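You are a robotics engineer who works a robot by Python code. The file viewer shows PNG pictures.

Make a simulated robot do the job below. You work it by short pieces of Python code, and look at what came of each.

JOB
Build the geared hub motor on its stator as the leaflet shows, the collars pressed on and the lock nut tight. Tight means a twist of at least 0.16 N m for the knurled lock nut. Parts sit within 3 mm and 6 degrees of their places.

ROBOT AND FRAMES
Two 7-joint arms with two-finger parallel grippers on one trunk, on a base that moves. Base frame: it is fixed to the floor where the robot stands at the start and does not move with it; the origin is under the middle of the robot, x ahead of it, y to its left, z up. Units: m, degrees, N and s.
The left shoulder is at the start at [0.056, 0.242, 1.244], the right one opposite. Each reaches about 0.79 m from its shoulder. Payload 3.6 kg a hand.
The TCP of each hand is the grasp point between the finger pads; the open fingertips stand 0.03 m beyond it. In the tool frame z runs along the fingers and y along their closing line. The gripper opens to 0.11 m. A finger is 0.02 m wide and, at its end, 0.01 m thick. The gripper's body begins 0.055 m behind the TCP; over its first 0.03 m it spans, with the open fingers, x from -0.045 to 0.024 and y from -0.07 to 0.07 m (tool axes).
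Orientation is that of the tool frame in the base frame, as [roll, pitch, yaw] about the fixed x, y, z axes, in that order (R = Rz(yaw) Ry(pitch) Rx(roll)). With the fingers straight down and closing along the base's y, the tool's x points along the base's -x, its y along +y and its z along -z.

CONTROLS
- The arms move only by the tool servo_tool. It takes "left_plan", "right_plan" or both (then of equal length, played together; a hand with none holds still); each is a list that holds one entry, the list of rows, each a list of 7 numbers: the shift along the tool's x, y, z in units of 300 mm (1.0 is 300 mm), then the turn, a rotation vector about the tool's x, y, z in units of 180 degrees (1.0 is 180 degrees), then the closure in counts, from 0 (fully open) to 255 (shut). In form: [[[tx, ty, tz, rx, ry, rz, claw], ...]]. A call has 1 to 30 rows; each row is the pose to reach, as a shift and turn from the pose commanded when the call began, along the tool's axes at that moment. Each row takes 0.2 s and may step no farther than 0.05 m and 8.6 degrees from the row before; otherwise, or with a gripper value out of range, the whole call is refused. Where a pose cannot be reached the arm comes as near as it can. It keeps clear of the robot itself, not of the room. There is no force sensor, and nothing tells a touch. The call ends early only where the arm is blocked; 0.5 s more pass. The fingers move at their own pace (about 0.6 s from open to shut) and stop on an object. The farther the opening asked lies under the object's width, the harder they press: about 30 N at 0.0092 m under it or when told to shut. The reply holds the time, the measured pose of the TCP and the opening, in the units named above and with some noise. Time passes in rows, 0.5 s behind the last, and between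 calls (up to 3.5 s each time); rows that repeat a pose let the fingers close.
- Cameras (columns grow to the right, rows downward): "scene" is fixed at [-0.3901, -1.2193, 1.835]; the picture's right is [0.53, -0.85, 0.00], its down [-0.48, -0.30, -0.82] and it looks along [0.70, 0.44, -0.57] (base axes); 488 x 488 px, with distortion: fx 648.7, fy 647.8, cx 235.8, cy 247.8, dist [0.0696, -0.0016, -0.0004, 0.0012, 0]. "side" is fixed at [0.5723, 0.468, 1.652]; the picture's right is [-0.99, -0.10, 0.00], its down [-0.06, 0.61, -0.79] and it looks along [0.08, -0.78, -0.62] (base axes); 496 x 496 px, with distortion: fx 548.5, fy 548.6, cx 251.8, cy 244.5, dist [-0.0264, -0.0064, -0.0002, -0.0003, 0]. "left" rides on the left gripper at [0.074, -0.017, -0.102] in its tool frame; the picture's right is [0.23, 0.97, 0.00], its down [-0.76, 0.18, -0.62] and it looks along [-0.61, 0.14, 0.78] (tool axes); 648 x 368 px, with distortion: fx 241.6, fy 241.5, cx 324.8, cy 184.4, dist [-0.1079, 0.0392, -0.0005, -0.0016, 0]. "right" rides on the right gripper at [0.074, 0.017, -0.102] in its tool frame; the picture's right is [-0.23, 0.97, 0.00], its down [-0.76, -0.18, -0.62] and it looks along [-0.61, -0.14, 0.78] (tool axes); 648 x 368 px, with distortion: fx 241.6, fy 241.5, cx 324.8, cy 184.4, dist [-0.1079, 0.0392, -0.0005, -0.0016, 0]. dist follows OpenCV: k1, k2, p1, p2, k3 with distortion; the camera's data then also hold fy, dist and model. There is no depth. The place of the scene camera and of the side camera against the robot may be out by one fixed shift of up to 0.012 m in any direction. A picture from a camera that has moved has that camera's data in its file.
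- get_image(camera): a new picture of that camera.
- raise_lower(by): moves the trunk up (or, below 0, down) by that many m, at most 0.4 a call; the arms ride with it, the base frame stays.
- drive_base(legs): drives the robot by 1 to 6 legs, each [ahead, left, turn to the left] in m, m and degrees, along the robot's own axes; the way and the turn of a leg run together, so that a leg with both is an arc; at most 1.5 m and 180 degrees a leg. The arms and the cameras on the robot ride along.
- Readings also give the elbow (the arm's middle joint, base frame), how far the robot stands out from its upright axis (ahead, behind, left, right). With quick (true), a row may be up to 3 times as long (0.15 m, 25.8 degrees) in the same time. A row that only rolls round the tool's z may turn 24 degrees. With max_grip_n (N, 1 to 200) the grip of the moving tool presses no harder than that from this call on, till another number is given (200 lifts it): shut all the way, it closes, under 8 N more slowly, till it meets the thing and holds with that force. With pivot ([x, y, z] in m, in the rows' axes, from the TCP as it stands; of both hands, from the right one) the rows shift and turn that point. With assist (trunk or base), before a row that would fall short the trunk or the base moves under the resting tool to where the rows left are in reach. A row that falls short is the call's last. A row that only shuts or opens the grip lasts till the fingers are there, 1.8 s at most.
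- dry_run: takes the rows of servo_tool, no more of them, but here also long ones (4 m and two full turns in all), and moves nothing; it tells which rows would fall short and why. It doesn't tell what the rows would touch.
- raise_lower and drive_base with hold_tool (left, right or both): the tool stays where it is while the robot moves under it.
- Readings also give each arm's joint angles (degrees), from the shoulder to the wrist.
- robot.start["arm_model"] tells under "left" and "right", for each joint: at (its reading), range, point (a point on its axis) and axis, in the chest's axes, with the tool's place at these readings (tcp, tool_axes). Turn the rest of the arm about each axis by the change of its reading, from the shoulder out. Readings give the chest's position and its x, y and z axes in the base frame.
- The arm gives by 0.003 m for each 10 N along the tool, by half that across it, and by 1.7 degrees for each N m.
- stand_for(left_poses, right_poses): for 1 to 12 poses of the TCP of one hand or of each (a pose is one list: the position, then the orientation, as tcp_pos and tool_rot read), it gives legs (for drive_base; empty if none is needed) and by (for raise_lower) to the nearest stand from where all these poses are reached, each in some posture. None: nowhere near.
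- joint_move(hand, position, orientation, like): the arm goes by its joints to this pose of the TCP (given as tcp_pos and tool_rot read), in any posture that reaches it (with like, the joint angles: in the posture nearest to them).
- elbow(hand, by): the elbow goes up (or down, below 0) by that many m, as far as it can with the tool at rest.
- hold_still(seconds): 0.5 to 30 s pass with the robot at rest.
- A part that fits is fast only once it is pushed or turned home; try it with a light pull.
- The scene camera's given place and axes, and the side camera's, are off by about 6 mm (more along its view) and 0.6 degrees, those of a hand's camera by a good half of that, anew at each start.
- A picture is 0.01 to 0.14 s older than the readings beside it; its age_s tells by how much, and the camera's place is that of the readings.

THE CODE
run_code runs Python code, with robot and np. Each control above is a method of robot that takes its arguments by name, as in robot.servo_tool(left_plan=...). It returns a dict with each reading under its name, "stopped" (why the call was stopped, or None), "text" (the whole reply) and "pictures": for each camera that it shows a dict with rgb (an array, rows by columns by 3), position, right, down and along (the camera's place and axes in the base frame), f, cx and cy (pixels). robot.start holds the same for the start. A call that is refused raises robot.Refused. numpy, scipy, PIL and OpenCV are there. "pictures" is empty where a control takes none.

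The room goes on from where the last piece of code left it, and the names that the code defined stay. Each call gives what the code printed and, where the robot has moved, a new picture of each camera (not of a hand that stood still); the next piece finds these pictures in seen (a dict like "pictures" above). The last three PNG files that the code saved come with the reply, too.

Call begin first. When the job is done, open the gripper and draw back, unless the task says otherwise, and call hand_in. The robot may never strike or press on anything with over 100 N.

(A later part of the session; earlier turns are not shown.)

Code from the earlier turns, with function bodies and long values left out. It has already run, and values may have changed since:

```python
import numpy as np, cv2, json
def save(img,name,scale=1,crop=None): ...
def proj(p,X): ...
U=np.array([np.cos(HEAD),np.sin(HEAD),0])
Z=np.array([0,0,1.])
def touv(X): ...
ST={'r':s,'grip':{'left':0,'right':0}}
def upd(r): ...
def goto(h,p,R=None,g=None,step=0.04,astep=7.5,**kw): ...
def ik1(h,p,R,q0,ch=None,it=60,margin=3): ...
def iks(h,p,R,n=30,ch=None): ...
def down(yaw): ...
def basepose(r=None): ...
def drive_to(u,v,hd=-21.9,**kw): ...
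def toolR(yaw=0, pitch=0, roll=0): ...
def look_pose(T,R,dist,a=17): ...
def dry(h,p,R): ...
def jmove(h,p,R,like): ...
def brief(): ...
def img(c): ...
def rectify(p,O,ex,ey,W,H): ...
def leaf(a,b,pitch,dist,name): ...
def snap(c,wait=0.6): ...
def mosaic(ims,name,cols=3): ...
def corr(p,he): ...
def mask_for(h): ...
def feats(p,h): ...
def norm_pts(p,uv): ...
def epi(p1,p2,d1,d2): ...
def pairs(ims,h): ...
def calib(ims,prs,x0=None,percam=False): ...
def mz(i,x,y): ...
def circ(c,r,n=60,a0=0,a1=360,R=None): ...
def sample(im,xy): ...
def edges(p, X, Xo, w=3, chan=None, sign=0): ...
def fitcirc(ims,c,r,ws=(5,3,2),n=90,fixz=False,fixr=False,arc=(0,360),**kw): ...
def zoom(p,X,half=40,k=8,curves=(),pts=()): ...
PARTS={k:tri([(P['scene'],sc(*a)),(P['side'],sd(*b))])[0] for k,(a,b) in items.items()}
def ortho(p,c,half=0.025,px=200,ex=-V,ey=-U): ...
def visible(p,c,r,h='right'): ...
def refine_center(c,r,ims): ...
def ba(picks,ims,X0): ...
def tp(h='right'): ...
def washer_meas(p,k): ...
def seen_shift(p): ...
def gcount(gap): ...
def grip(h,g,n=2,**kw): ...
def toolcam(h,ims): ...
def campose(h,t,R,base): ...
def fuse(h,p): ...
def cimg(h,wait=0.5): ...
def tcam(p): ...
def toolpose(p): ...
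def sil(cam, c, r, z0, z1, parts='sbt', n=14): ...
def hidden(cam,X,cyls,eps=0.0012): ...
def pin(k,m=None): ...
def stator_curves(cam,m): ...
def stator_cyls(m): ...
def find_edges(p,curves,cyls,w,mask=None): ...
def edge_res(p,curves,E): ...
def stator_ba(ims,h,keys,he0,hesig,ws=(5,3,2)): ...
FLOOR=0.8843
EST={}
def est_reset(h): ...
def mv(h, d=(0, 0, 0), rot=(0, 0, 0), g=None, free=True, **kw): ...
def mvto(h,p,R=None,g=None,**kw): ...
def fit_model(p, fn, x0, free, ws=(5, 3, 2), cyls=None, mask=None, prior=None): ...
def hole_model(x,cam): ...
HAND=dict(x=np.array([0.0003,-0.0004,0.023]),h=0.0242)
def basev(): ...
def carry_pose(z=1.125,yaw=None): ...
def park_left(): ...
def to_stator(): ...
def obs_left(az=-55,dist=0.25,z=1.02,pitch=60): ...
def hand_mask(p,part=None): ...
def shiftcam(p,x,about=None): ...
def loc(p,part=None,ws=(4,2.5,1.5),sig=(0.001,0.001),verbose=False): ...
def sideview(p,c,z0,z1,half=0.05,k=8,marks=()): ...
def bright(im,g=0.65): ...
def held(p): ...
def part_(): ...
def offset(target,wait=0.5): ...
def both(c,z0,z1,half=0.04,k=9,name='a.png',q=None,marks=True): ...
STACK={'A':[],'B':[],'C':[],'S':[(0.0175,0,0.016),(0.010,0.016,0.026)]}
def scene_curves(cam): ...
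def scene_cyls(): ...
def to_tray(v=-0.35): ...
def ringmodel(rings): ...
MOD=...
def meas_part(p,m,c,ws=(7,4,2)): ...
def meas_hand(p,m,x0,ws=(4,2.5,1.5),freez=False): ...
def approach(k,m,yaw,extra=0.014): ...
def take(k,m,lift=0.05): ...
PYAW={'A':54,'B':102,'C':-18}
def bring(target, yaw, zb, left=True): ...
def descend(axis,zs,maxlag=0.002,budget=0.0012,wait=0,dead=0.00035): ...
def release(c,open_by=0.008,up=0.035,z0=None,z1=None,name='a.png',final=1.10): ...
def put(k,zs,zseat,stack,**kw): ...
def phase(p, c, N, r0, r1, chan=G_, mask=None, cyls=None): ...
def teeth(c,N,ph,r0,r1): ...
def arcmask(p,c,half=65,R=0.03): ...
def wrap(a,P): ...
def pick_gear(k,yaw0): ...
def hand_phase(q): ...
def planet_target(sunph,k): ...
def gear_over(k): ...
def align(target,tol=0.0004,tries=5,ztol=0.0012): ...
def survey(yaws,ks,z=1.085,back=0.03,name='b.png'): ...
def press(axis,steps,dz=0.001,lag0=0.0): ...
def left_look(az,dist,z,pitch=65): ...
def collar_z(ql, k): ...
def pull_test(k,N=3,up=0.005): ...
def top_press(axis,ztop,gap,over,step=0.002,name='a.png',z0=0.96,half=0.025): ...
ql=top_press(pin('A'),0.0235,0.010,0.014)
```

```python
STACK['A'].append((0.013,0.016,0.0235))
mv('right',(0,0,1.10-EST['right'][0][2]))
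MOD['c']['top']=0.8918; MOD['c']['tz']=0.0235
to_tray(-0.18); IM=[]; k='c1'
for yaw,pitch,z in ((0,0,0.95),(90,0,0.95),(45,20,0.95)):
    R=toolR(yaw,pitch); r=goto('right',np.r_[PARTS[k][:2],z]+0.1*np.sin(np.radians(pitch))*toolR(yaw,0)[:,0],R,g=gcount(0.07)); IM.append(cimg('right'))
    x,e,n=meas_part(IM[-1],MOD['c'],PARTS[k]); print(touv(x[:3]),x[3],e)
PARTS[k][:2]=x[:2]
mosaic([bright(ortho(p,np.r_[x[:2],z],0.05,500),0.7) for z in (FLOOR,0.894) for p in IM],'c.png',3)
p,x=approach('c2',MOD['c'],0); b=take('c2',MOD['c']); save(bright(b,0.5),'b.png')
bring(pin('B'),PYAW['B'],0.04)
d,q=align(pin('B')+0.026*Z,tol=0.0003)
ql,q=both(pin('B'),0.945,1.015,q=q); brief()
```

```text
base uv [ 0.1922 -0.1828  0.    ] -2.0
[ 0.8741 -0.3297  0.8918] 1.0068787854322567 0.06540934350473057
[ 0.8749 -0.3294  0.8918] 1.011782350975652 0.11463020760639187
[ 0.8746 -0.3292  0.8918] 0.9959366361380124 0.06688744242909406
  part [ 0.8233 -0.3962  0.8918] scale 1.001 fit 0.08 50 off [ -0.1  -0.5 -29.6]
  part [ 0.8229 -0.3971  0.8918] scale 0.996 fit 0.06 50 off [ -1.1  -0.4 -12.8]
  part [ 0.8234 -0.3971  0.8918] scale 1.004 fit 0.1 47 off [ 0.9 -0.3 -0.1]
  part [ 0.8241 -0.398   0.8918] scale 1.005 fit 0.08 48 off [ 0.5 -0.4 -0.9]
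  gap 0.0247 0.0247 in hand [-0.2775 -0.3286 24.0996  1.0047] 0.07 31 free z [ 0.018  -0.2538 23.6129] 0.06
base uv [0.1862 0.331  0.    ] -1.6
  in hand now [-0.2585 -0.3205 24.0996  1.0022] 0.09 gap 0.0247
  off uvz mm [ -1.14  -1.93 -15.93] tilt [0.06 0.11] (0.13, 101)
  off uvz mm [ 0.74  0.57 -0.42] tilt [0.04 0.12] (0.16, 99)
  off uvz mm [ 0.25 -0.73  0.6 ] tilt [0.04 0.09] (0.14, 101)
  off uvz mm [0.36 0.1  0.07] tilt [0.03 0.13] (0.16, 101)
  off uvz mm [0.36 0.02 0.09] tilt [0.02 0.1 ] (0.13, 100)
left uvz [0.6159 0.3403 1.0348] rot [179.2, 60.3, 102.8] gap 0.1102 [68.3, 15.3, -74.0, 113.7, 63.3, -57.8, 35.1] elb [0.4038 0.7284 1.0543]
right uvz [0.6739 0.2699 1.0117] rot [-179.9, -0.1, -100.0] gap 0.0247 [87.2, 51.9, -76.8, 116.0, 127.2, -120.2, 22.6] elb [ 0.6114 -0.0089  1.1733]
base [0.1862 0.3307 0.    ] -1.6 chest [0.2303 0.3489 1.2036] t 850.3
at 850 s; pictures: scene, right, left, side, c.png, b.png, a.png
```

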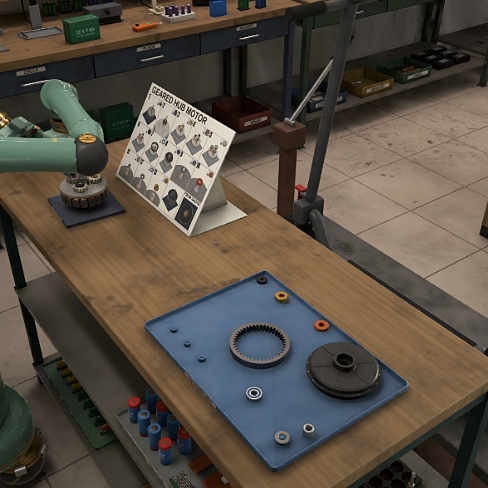

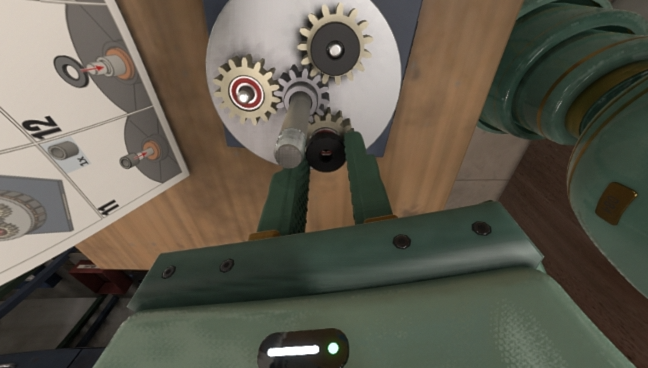

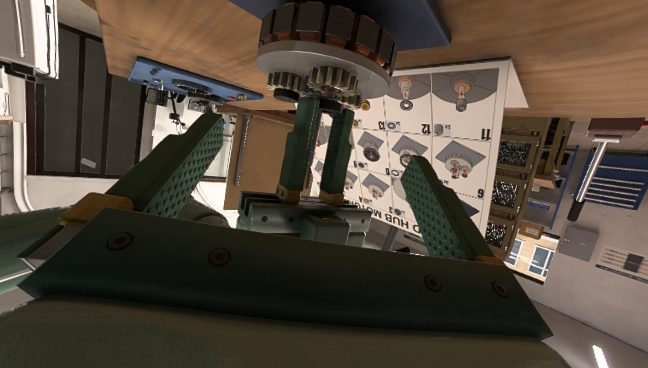

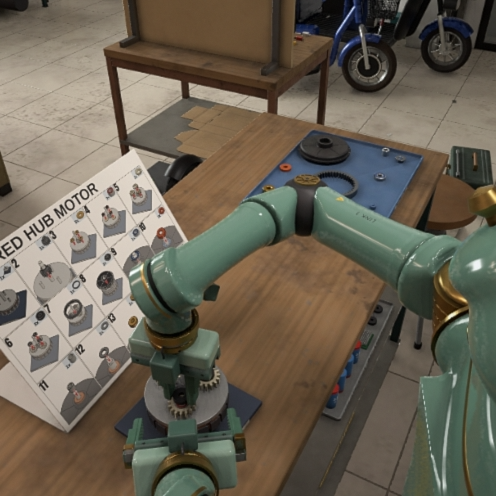

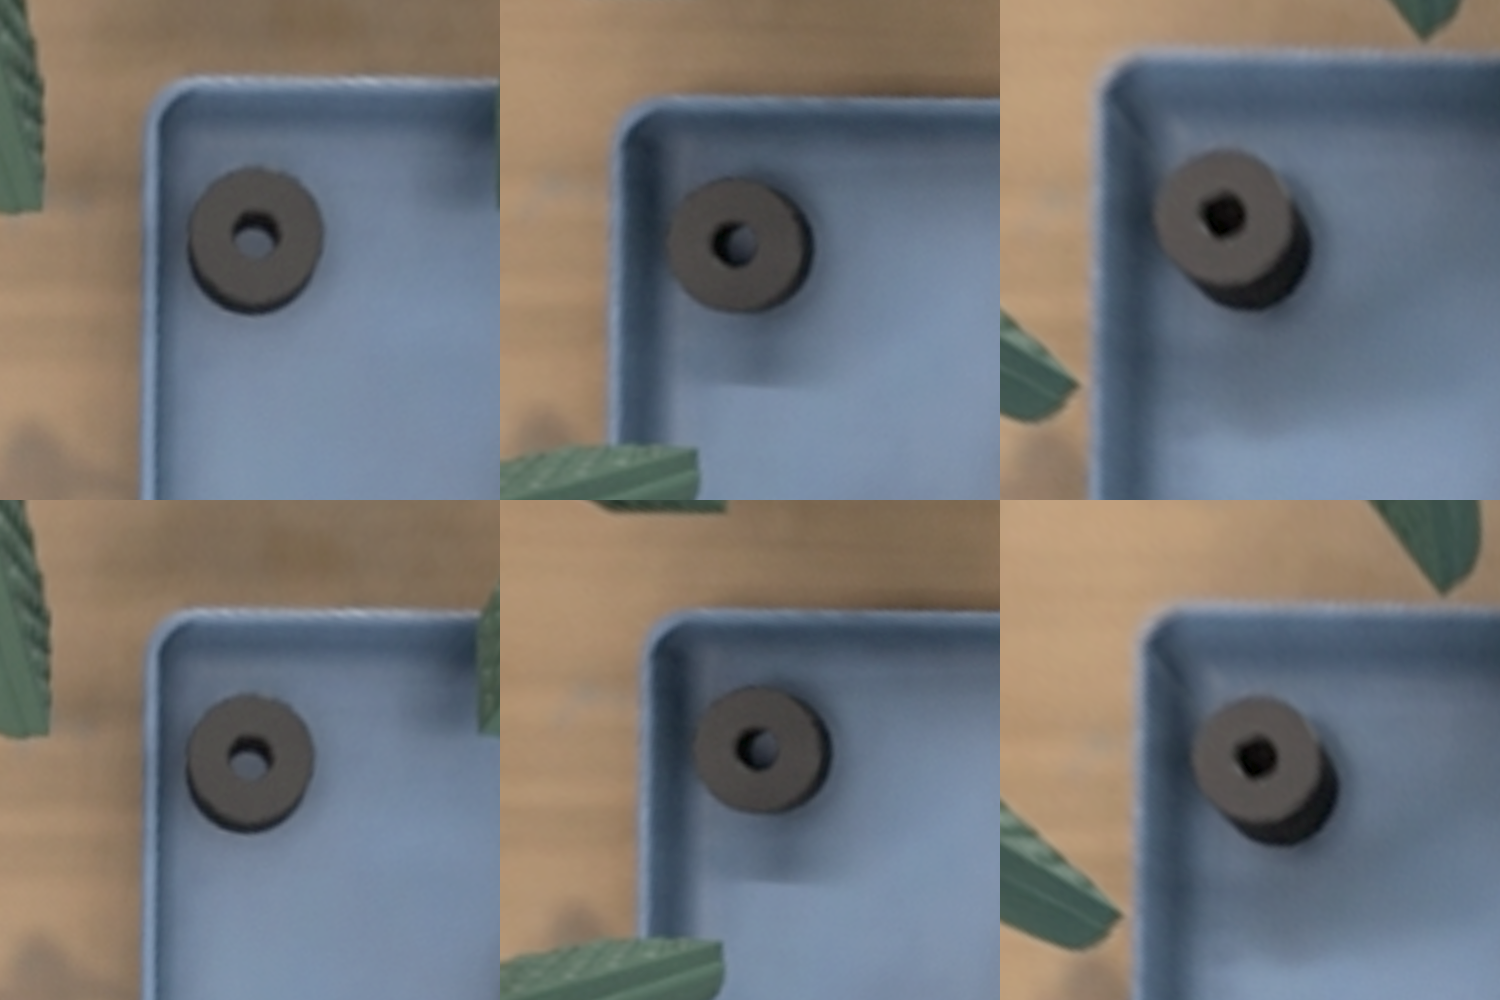

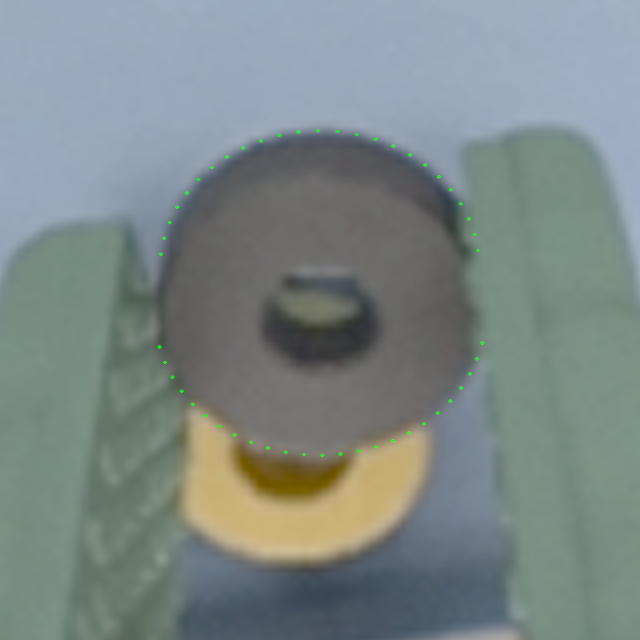

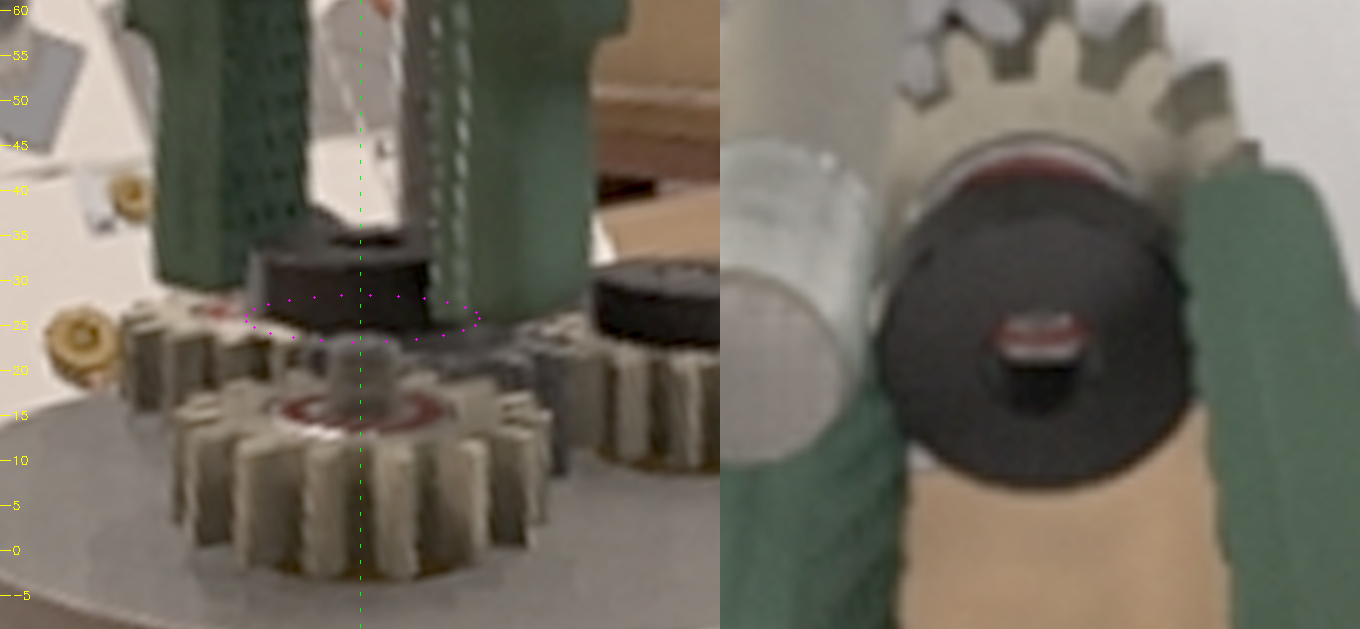

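```python
HAND['x'][:]=(HAND['x']+HAND['xz'])/2
def put_collar(k):
    lag,q=descend(pin(k),[0.025,0.0235,0.022,0.0205,0.019,0.0175,0.016,0.015],maxlag=0.0025,budget=0.0008)
    d,_=offset(pin(k),0)
    if -d[2]>0.0215: print('stuck high'); both(pin(k),0.945,1.015,q=q); return False
    lag,q=press(pin(k),max(1,int(round((0.009-lag)/0.0015))),0.0015,lag0=lag)
    mv('right',(0,0,lag-0.001),free=False,step=0.003); est_reset('right')
    q,ql=release(pin(k),up=0.04,final=1.05,name='c.png'); STACK[k].append((0.013,0.016,0.0235)); return True
ok=put_collar('B')
```

```text
z 25.0 seen 24.0 lag -1.0 off [-0.21 -0.41] gap 0.0247 (0.14, 99) in hand [ 0.2 -0.1] 1.007 0.16
  z 23.5 seen 22.0 lag -1.5 off [-0.23  0.52] gap 0.0247 (0.15, 97) in hand [0.2 0. ] 1.010 0.14
  z 22.0 seen 21.4 lag -0.6 off [ 0.42 -0.04] gap 0.0247 (0.12, 92) in hand [0.1 0. ] 1.004 0.12
  z 20.5 seen 19.5 lag -1.0 off [-0.16 -0.11] gap 0.0247 (0.13, 93) in hand [ 0.1 -0. ] 1.004 0.15
  z 19.0 seen 17.7 lag -1.3 off [0.2  0.24] gap 0.0247 (0.16, 94) in hand [ 0.1 -0. ] 1.001 0.08
  z 17.5 seen 16.0 lag -1.5 off [-0.31  0.05] gap 0.0247 (0.15, 92) in hand [0. 0.] 0.999 0.04
  z 16.0 seen 16.0 lag 0.0 off [ 0.02 -0.16] gap 0.0247 (0.15, 91) in hand [0. 0.] 0.999 0.06
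  z 15.0 seen 16.0 lag 1.0 off [ 0.01 -0.11] gap 0.0247 (0.14, 91) in hand [ 0. -0.] 1.001 0.06
  cmd 13.5 seen 16.0 lag 2.5 off [ 0.02 -0.1 ] tcp z 1.0019 gap 0.0247 [-179.7, 0.0, -100.0] in hand [0. 0.] 0.999 0.06
  cmd 12.0 seen 16.0 lag 4.0 off [-0.02 -0.11] tcp z 1.0019 gap 0.0247 [-179.7, 0.0, -100.1] in hand [0. 0.] 1.000 0.04
  cmd 10.5 seen 16.0 lag 5.5 off [ 0.03 -0.07] tcp z 1.0018 gap 0.0247 [-179.7, 0.0, -100.0] in hand [-0. -0.] 1.001 0.04
  cmd 9.0 seen 16.0 lag 7.0 off [ 0.02 -0.08] tcp z 1.0019 gap 0.0247 [-179.6, 0.0, -100.0] in hand [-0.  0.] 1.000 0.04
  cmd 7.5 seen 15.5 lag 8.0 off [ 0.02 -0.16] tcp z 1.0014 gap 0.0248 [-179.5, 0.0, -100.1] in hand [-0.2 -0. ] 1.005 0.06
at 863 s; pictures: scene, right, side, c.png
```

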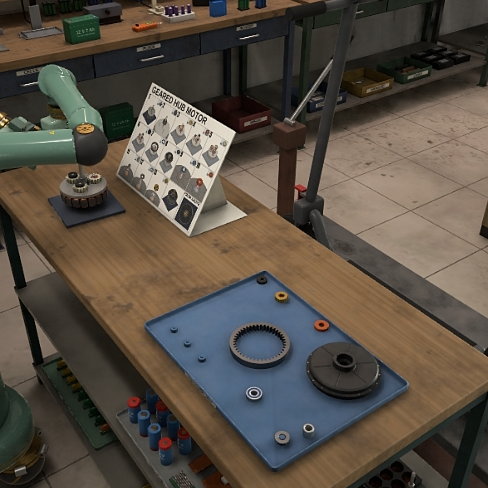

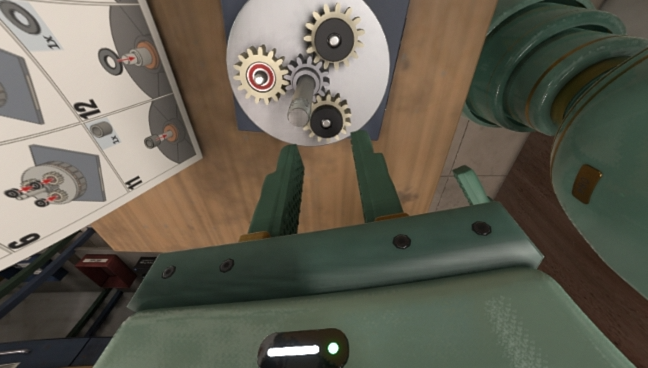

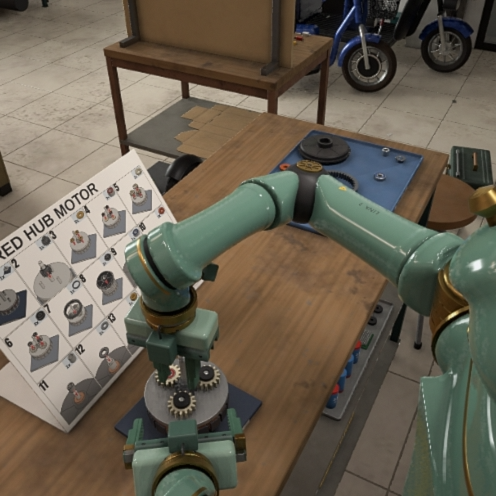

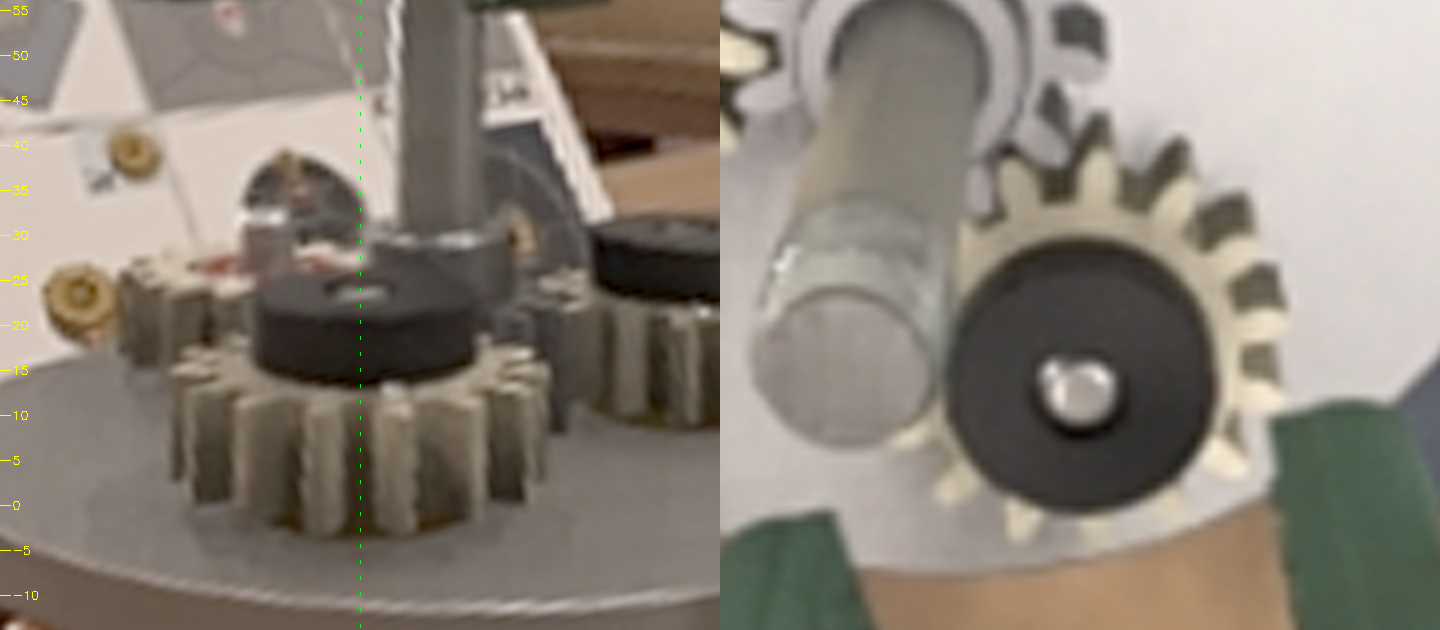

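```python
ql=left_look(-40,0.25,0.975,68)
ql=top_press(pin('B'),0.0235,0.010,0.014,name='b.png'); print(collar_z(ql,'B'),collar_z(ql,'A'))
ql=pull_test('B',up=0.004)
```

```text
off uvz mm [  0.06  -0.14 -36.96] tilt [-0.09  0.27] (0.1, 113)
  off uvz mm [-0.96  2.36  0.49] tilt [-0.18  0.26] (0.11, 102)
  off uvz mm [-0.16 -1.18 -0.1 ] tilt [-0.1   0.25] (0.16, 103)
  cmd 25.6 seen 25.9 lag 0.3 off [ 0.84 -0.78] tcp z 1.0107 gap 0.0092 [-179.8, 0.1, -100.0] 
  cmd 23.6 seen 24.1 lag 0.5 off [ 0.97 -1.6 ] tcp z 1.0082 gap 0.0092 [-179.8, 0.1, -100.0] 
  cmd 21.6 seen 23.1 lag 1.5 off [ 0.35 -1.56] tcp z 1.0078 gap 0.0093 [-179.8, 0.1, -100.0] 
  cmd 19.6 seen 23.1 lag 3.5 off [ 0.39 -1.6 ] tcp z 1.0078 gap 0.0094 [-179.7, 0.0, -100.0] 
  cmd 17.6 seen 23.1 lag 5.5 off [ 0.61 -1.54] tcp z 1.0078 gap 0.0088 [-179.6, 0.0, -99.9] 
  cmd 15.6 seen 23.1 lag 7.5 off [ 0.68 -1.53] tcp z 1.0078 gap 0.0088 [-179.5, 0.0, -99.9] 
  cmd 13.6 seen 23.1 lag 9.5 off [ 0.57 -1.55] tcp z 1.0078 gap 0.0087 [-179.5, 0.0, -99.9] 
  cmd 11.6 seen 23.0 lag 11.4 off [ 0.53 -1.57] tcp z 1.0078 gap 0.0087 [-179.5, -0.1, -99.9] 
  cmd 9.6 seen 23.0 lag 13.4 off [ 0.55 -1.59] tcp z 1.0077 gap 0.0087 [-179.3, -0.1, -100.0] 
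chest moved [-1.3 -0.2  1.3]
[np.float64(24.1), np.float64(23.8), np.float64(23.8), np.float64(24.1)] [np.float64(23.9), np.float64(23.4), np.float64(33.5), np.float64(32.9)]
  off uvz mm [ -0.43  -1.88 -22.74] tilt [-0.17  0.23] (0.14, 96)
  off uvz mm [0.33 0.11 0.3 ] tilt [-0.13  0.21] (0.15, 91)
  off uvz mm [ 0.24  0.15 -3.96] tilt [-0.18  0.21] (0.13, 88)
  off uvz mm [-0.27  0.04 -0.43] tilt [-0.12  0.23] (0.14, 87)
gap 0.0253
  hand at 16.9 gap 0.0253
  hand at 18.0 gap 0.0254
  hand at 21.6 gap 0.0008
top after [np.float64(24.2), np.float64(23.8), np.float64(23.9), np.float64(24.2)]
at 889 s; pictures: scene, right, left, side, b.png, a.png
```

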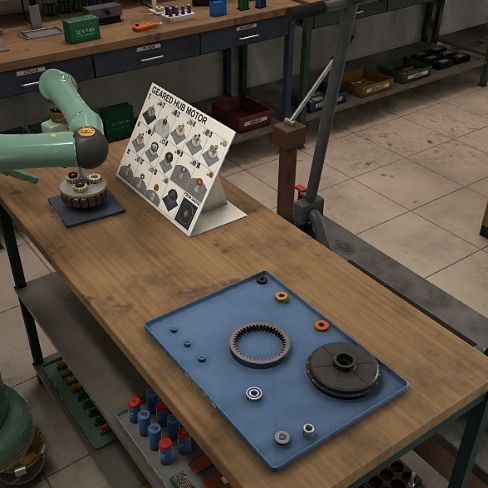

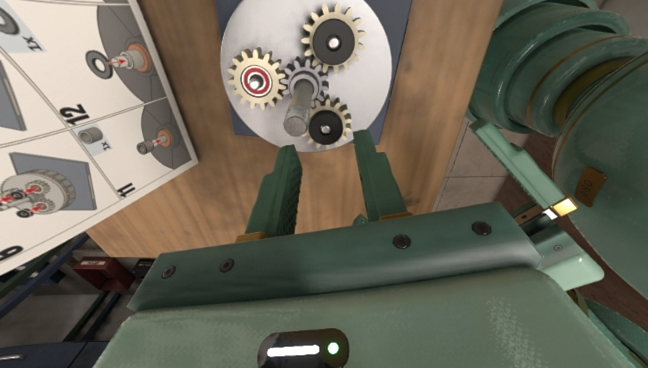

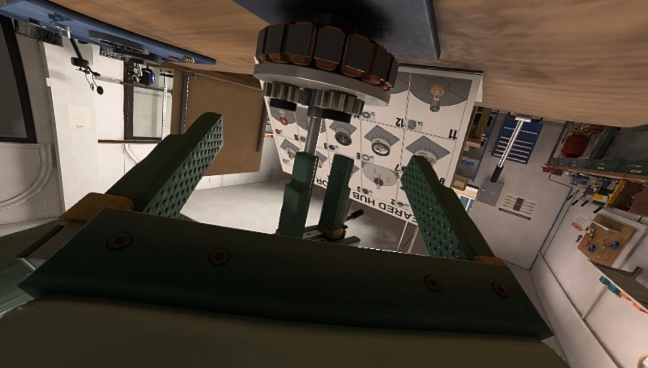

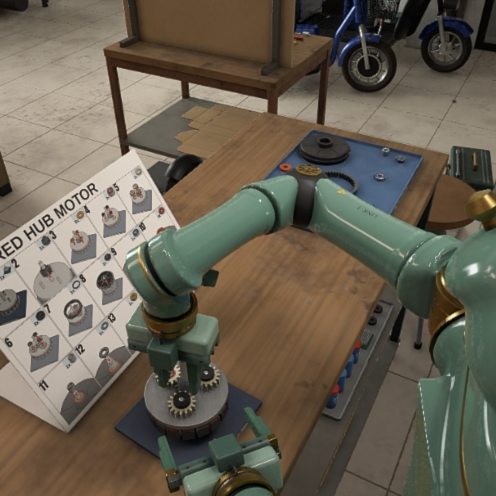

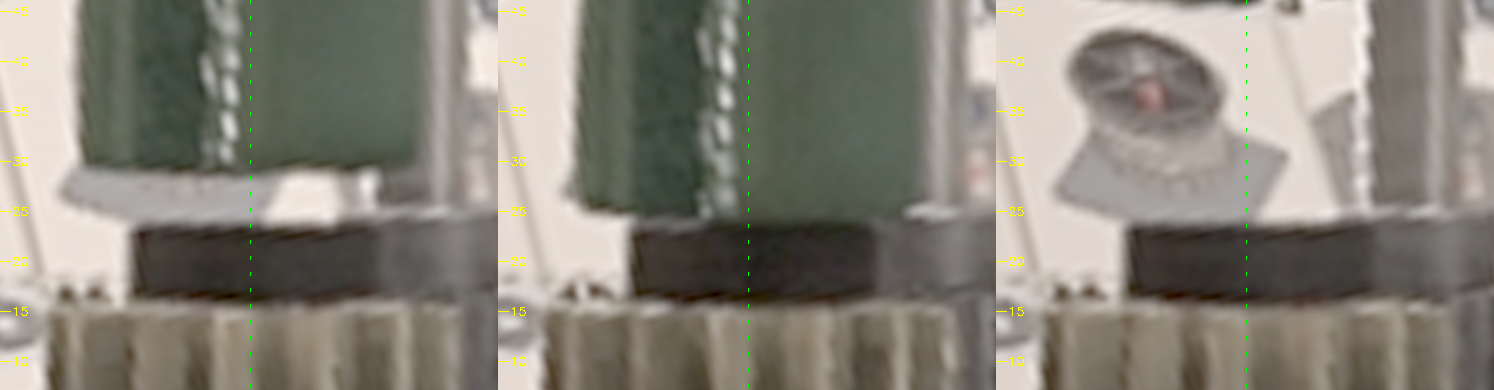

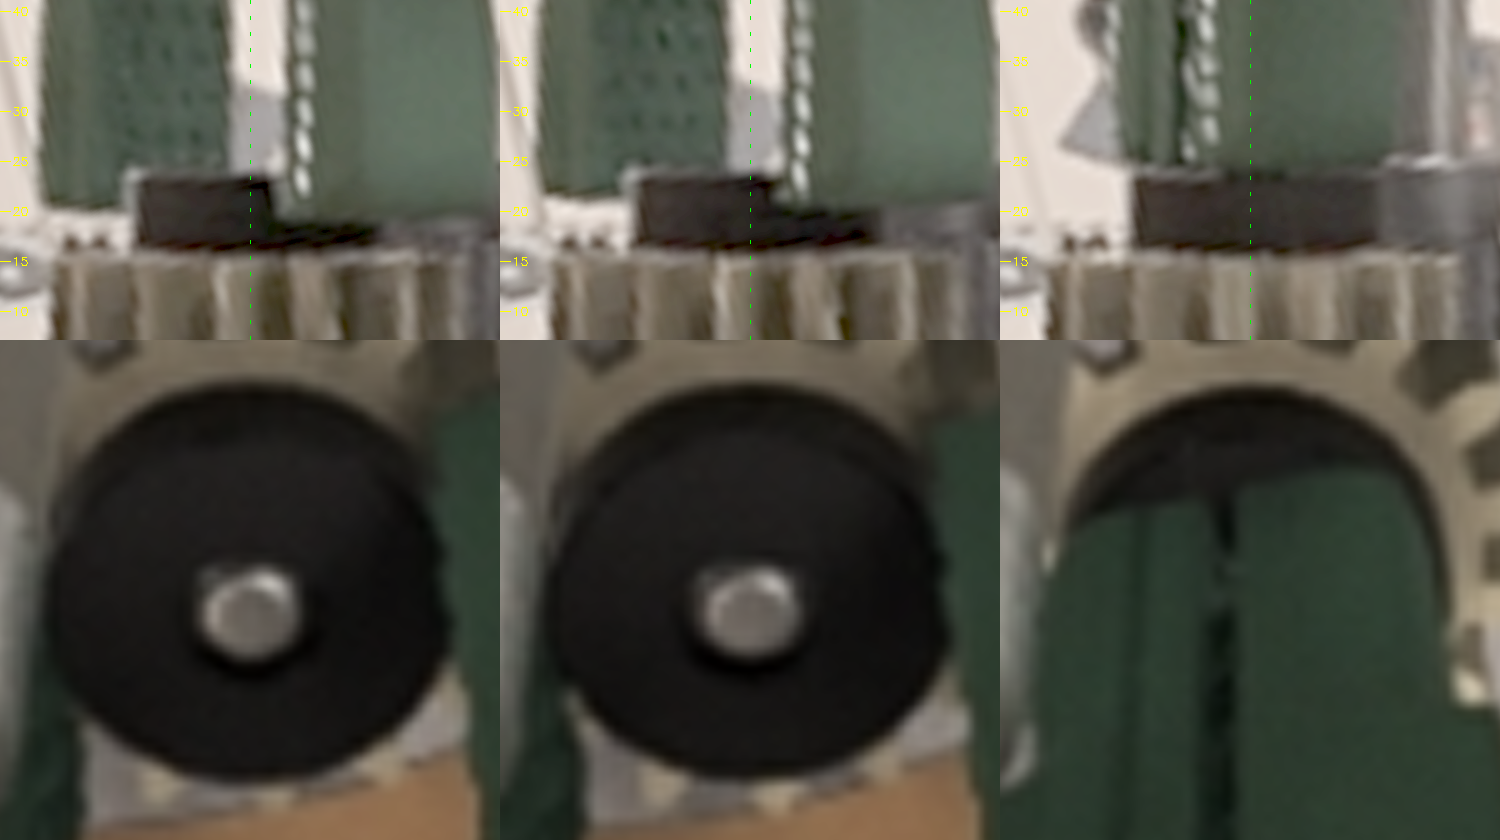

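```python
mv('right',(0,0,1.10-EST['right'][0][2]))
to_tray(-0.16); k='c1'; m=MOD['c']; c=PARTS[k]; R=toolR(90,0)
goto('right',np.r_[c[:2],0.99],R,g=gcount(0.031),max_grip_n=30); est_reset('right'); mvto('right',np.r_[c[:2],0.945],R)
d=np.zeros(3)
for z in (0.933,0.928,0.928,0.924,0.921,0.918,0.9155):
    p=cimg('right'); x,e,n=meas_part(p,m,c); c=x[:3]; t,Rr=toolpose(p); d=c-0.0009*U-(t+Rr@[0,0,m['tz']])
    print('at z',round(t[2],4),round(EST['right'][0][2],4),'scale',round(x[3],3),round(e,2),'off',(touv(d)*1e3).round(1),ST['r']['right_finger_gap'])
    if t[2]-EST['right'][0][2]>0.002: print('held up'); break
    mv('right',[0.7*d[0],0.7*d[1],z-EST['right'][0][2]],free=z>0.926,nmin=2)
p=cimg('right'); x,e,n=meas_part(p,m,c); t,Rr=toolpose(p); print(t[2],EST['right'],x,touv(x[:3]-t)*1e3)
save(bright(zoom(p,c,50,8)),'a.png')
```

```text
base uv [ 0.1898 -0.1565  0.    ] -1.4
at z 0.9445 0.9448 scale 1.005 0.07 off [ -2.4  -0.7 -29.2] 0.0314
at z 0.9339 0.9332 scale 1.012 0.08 off [ -0.3  -0.3 -18.6] 0.0314
at z 0.929 0.9283 scale 1.008 0.1 off [ -0.6   0.4 -13.7] 0.0314
at z 0.9292 0.9284 scale 1.014 0.1 off [ -0.1   0.2 -13.9] 0.0314
at z 0.9251 0.924 scale 1.003 0.12 off [-0.4 -1.4 -9.8] 0.031
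at z 0.9248 0.921 scale 1.005 0.11 off [-0.2 -1.4 -9.5] 0.0315
held up
0.9247777461167096 [array([ 0.6874, -0.6323,  0.921 ]), 3] [ 0.6887 -0.6318  0.8918  1.004 ] [  0.9004  -1.3427 -32.9777]
at 907 s; pictures: scene, right, left, side, a.png
```

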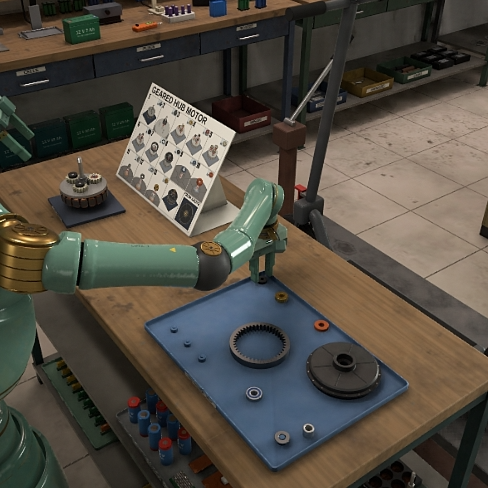

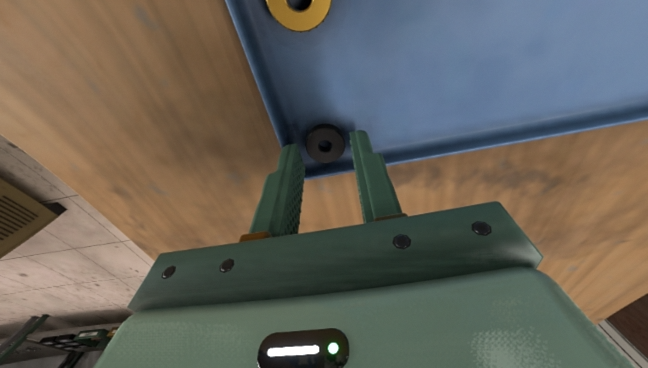

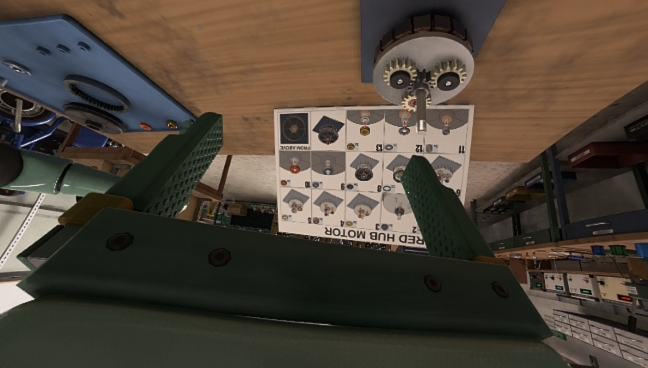

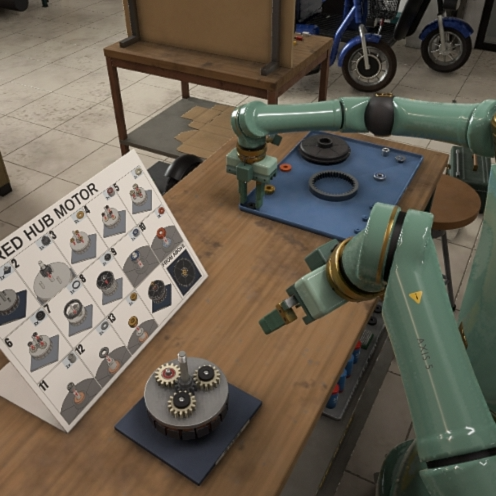

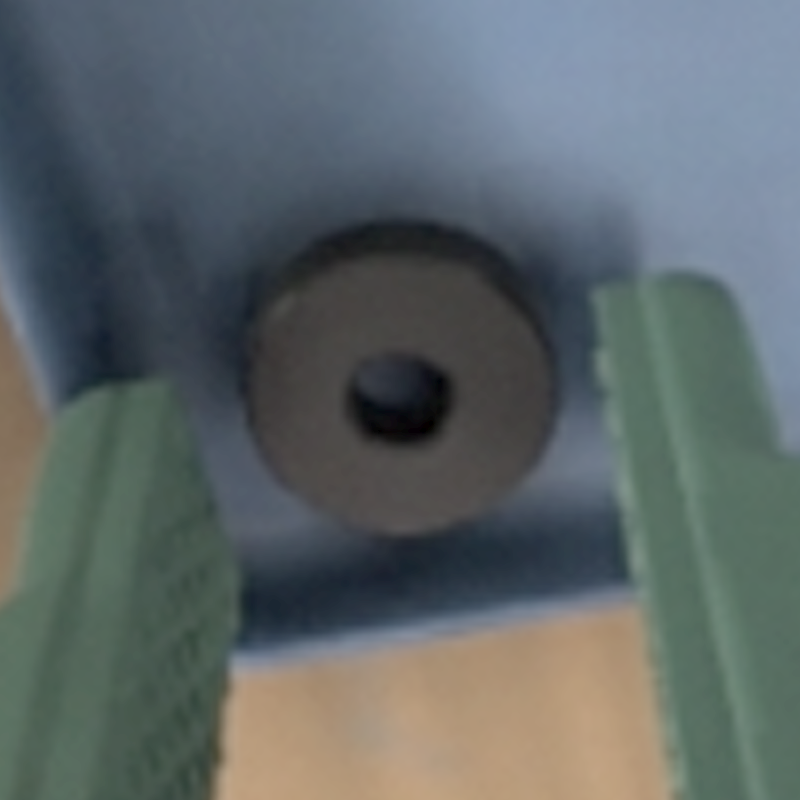

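```python
def rel_part():
    global c
    p=cimg('right'); x,e,n=meas_part(p,m,c); c=x[:3]; t,Rr=toolpose(p); d=c-(t+Rr@[0,0,m['tz']])
    print('at z',round(t[2],4),round(EST['right'][0][2],4),'part',touv(c),'scale',round(x[3],3),round(e,2),'off',(touv(d)*1e3).round(1),ST['r']['right_finger_gap']); return d,t,p
mv('right',(0,0,0.007),free=False); d,t,p=rel_part()
mv('right',np.r_[d[:2],0]-0.0045*U); d,t,p=rel_part()
mv('right',(0,0,0.9232-EST['right'][0][2]),free=False); d,t,p=rel_part()
for i in range(5):
    e=d-0.0022*U; e[2]=0
    if abs(e@U)<0.0003: break
    mv('right',np.clip(e*0.8,-0.001,0.001),free=False); d,t,p=rel_part()
save(bright(zoom(p,c,50,8)),'a.png')
```

```text
at z 0.9282 0.928 part [ 0.8754 -0.3298  0.8918] scale 1.004 0.09 off [  0.7  -0.1 -12.9] 0.0315
at z 0.9292 0.9283 part [ 0.8747 -0.3284  0.8918] scale 1.006 0.12 off [  4.4   0.7 -13.9] 0.0315
at z 0.923 0.9232 part [ 0.8738 -0.3302  0.8918] scale 0.999 0.12 off [ 4.2  0.9 -7.7] 0.0315
at z 0.9242 0.9232 part [ 0.8747 -0.329   0.8918] scale 1.019 0.13 off [ 3.6  0.9 -8.9] 0.0315
at z 0.9245 0.9232 part [ 0.8742 -0.3292  0.8918] scale 1.019 0.11 off [ 3.2  0.6 -9.2] 0.0315
at z 0.9247 0.9232 part [ 0.875  -0.3288  0.8918] scale 1.014 0.09 off [ 2.2 -0.2 -9.4] 0.0313
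at 913 s; pictures: scene, side, a.png
```

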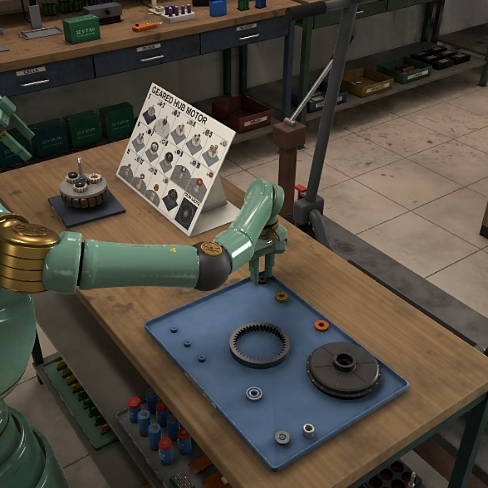

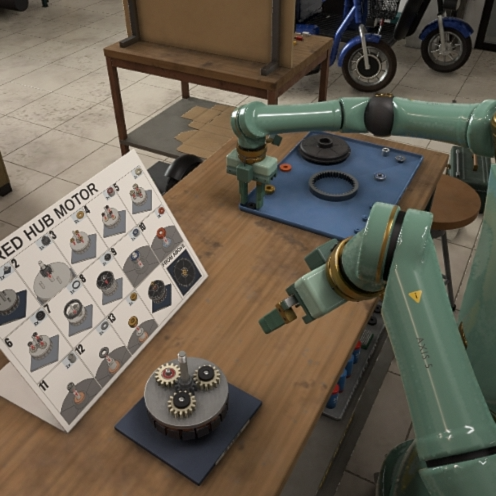

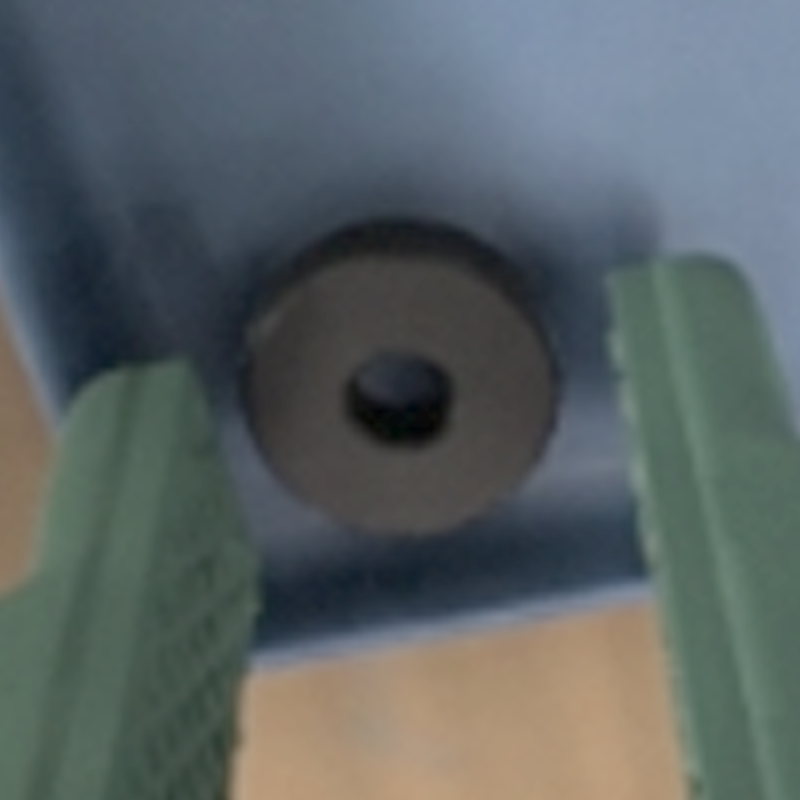

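```python
for z in (0.9215,0.920,0.918,0.9165,0.9153):
    mv('right',(0,0,z-EST['right'][0][2]),free=False,nmin=2); d,t,p=rel_part()
    if t[2]-z>0.003: print('held up'); break
save(bright(zoom(p,c,50,8)),'a.png')
```

```text
at z 0.9219 0.9215 part [ 0.8746 -0.3289  0.8918] scale 1.011 0.08 off [ 2.7 -0.8 -6.6] 0.0317
at z 0.9203 0.92 part [ 0.8752 -0.3291  0.8918] scale 1.008 0.08 off [ 2.2 -0.9 -5. ] 0.0317
at z 0.918 0.918 part [ 0.8751 -0.3291  0.8918] scale 1.006 0.08 off [ 2.2 -1.3 -2.7] 0.0315
at z 0.9169 0.9165 part [ 0.8746 -0.3295  0.8918] scale 1.005 0.07 off [ 1.9 -0.8 -1.6] 0.0314
at z 0.9157 0.9153 part [ 0.8745 -0.3297  0.8918] scale 1.005 0.07 off [ 1.9 -1.  -0.4] 0.031
at 919 s; pictures: scene, right, side, a.png
```

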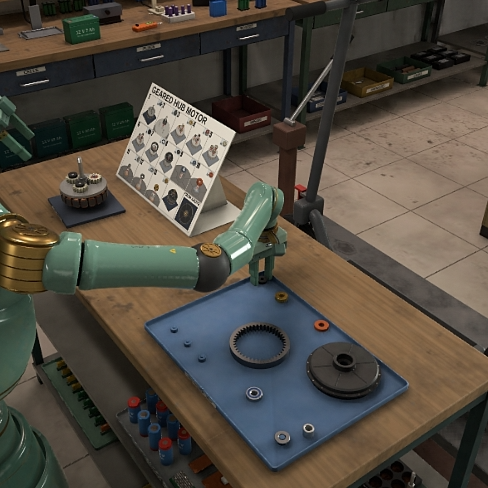

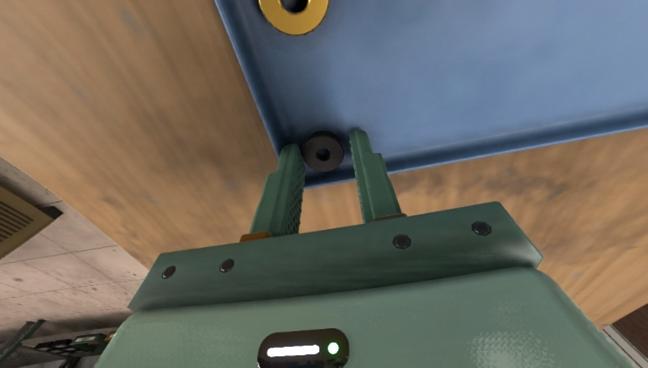

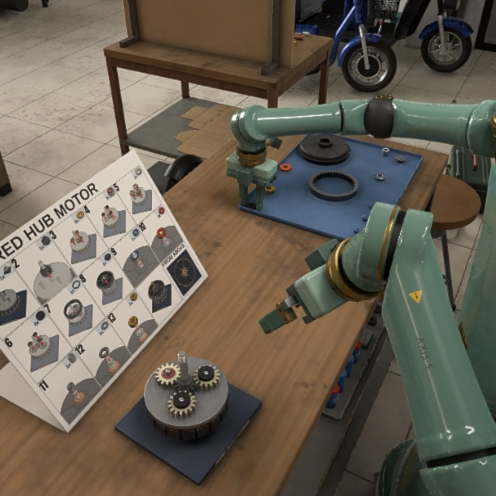

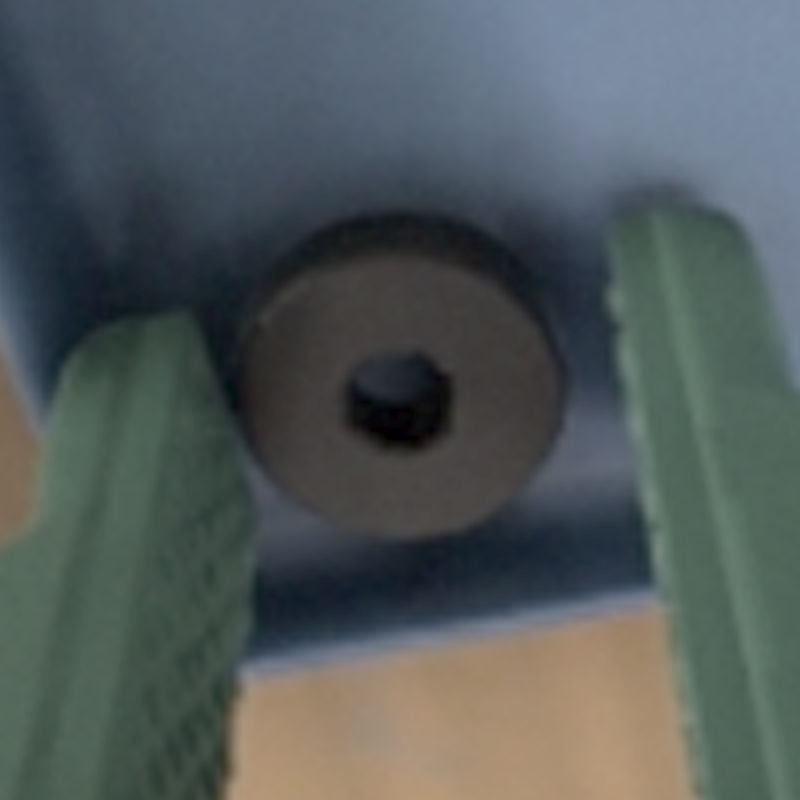

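```python
grip('right',255,2,max_grip_n=5); upd(robot.hold_still(seconds=1.5)); EST['right'][0][2]=0.9157
b=take('c1',MOD['c']); save(bright(b,0.5),'b.png')
HAND['x'][:]=(HAND['x']+HAND['xz'])/2
bring(pin('C'),PYAW['C'],0.04)
d,q=align(pin('C')+0.026*Z,tol=0.0003)
ql,q=both(pin('C'),0.945,1.015,q=q); brief()
```

```text
gap 0.0246 0.0246 in hand [ 0.6619 -0.2928 23.9     1.0048] 0.05 34 free z [ 0.9953 -0.2194 23.3269] 0.05
base uv [0.1841 0.3276 0.    ] -1.3
  in hand now [ 0.7703 -0.2448 23.6135  1.0017] 0.06 gap 0.0246
  off uvz mm [ -0.48  -0.06 -13.12] tilt [0.14 0.12] (0.16, 102)
  off uvz mm [ 0.76 -1.65  0.37] tilt [0.15 0.13] (0.13, 100)
  off uvz mm [ 0.03 -0.26 -0.2 ] tilt [0.16 0.14] (0.14, 98)
left uvz [0.613  0.339  1.0305] rot [179.6, 60.0, 102.7] gap 0.1102 [57.2, 11.6, -62.7, 114.7, 66.6, -69.4, 28.0] elb [0.382  0.6986 1.0053]
right uvz [0.722  0.2353 1.0098] rot [-180.0, 0.2, 140.2] gap 0.0246 [112.7, 54.4, -108.2, 107.9, 126.1, -98.1, 120.1] elb [ 0.606  -0.0255  1.24  ]
base [0.1841 0.3273 0.    ] -1.3 chest [0.233  0.3432 1.1983] t 940.6
at 941 s; pictures: scene, right, left, side, b.png, a.png
```

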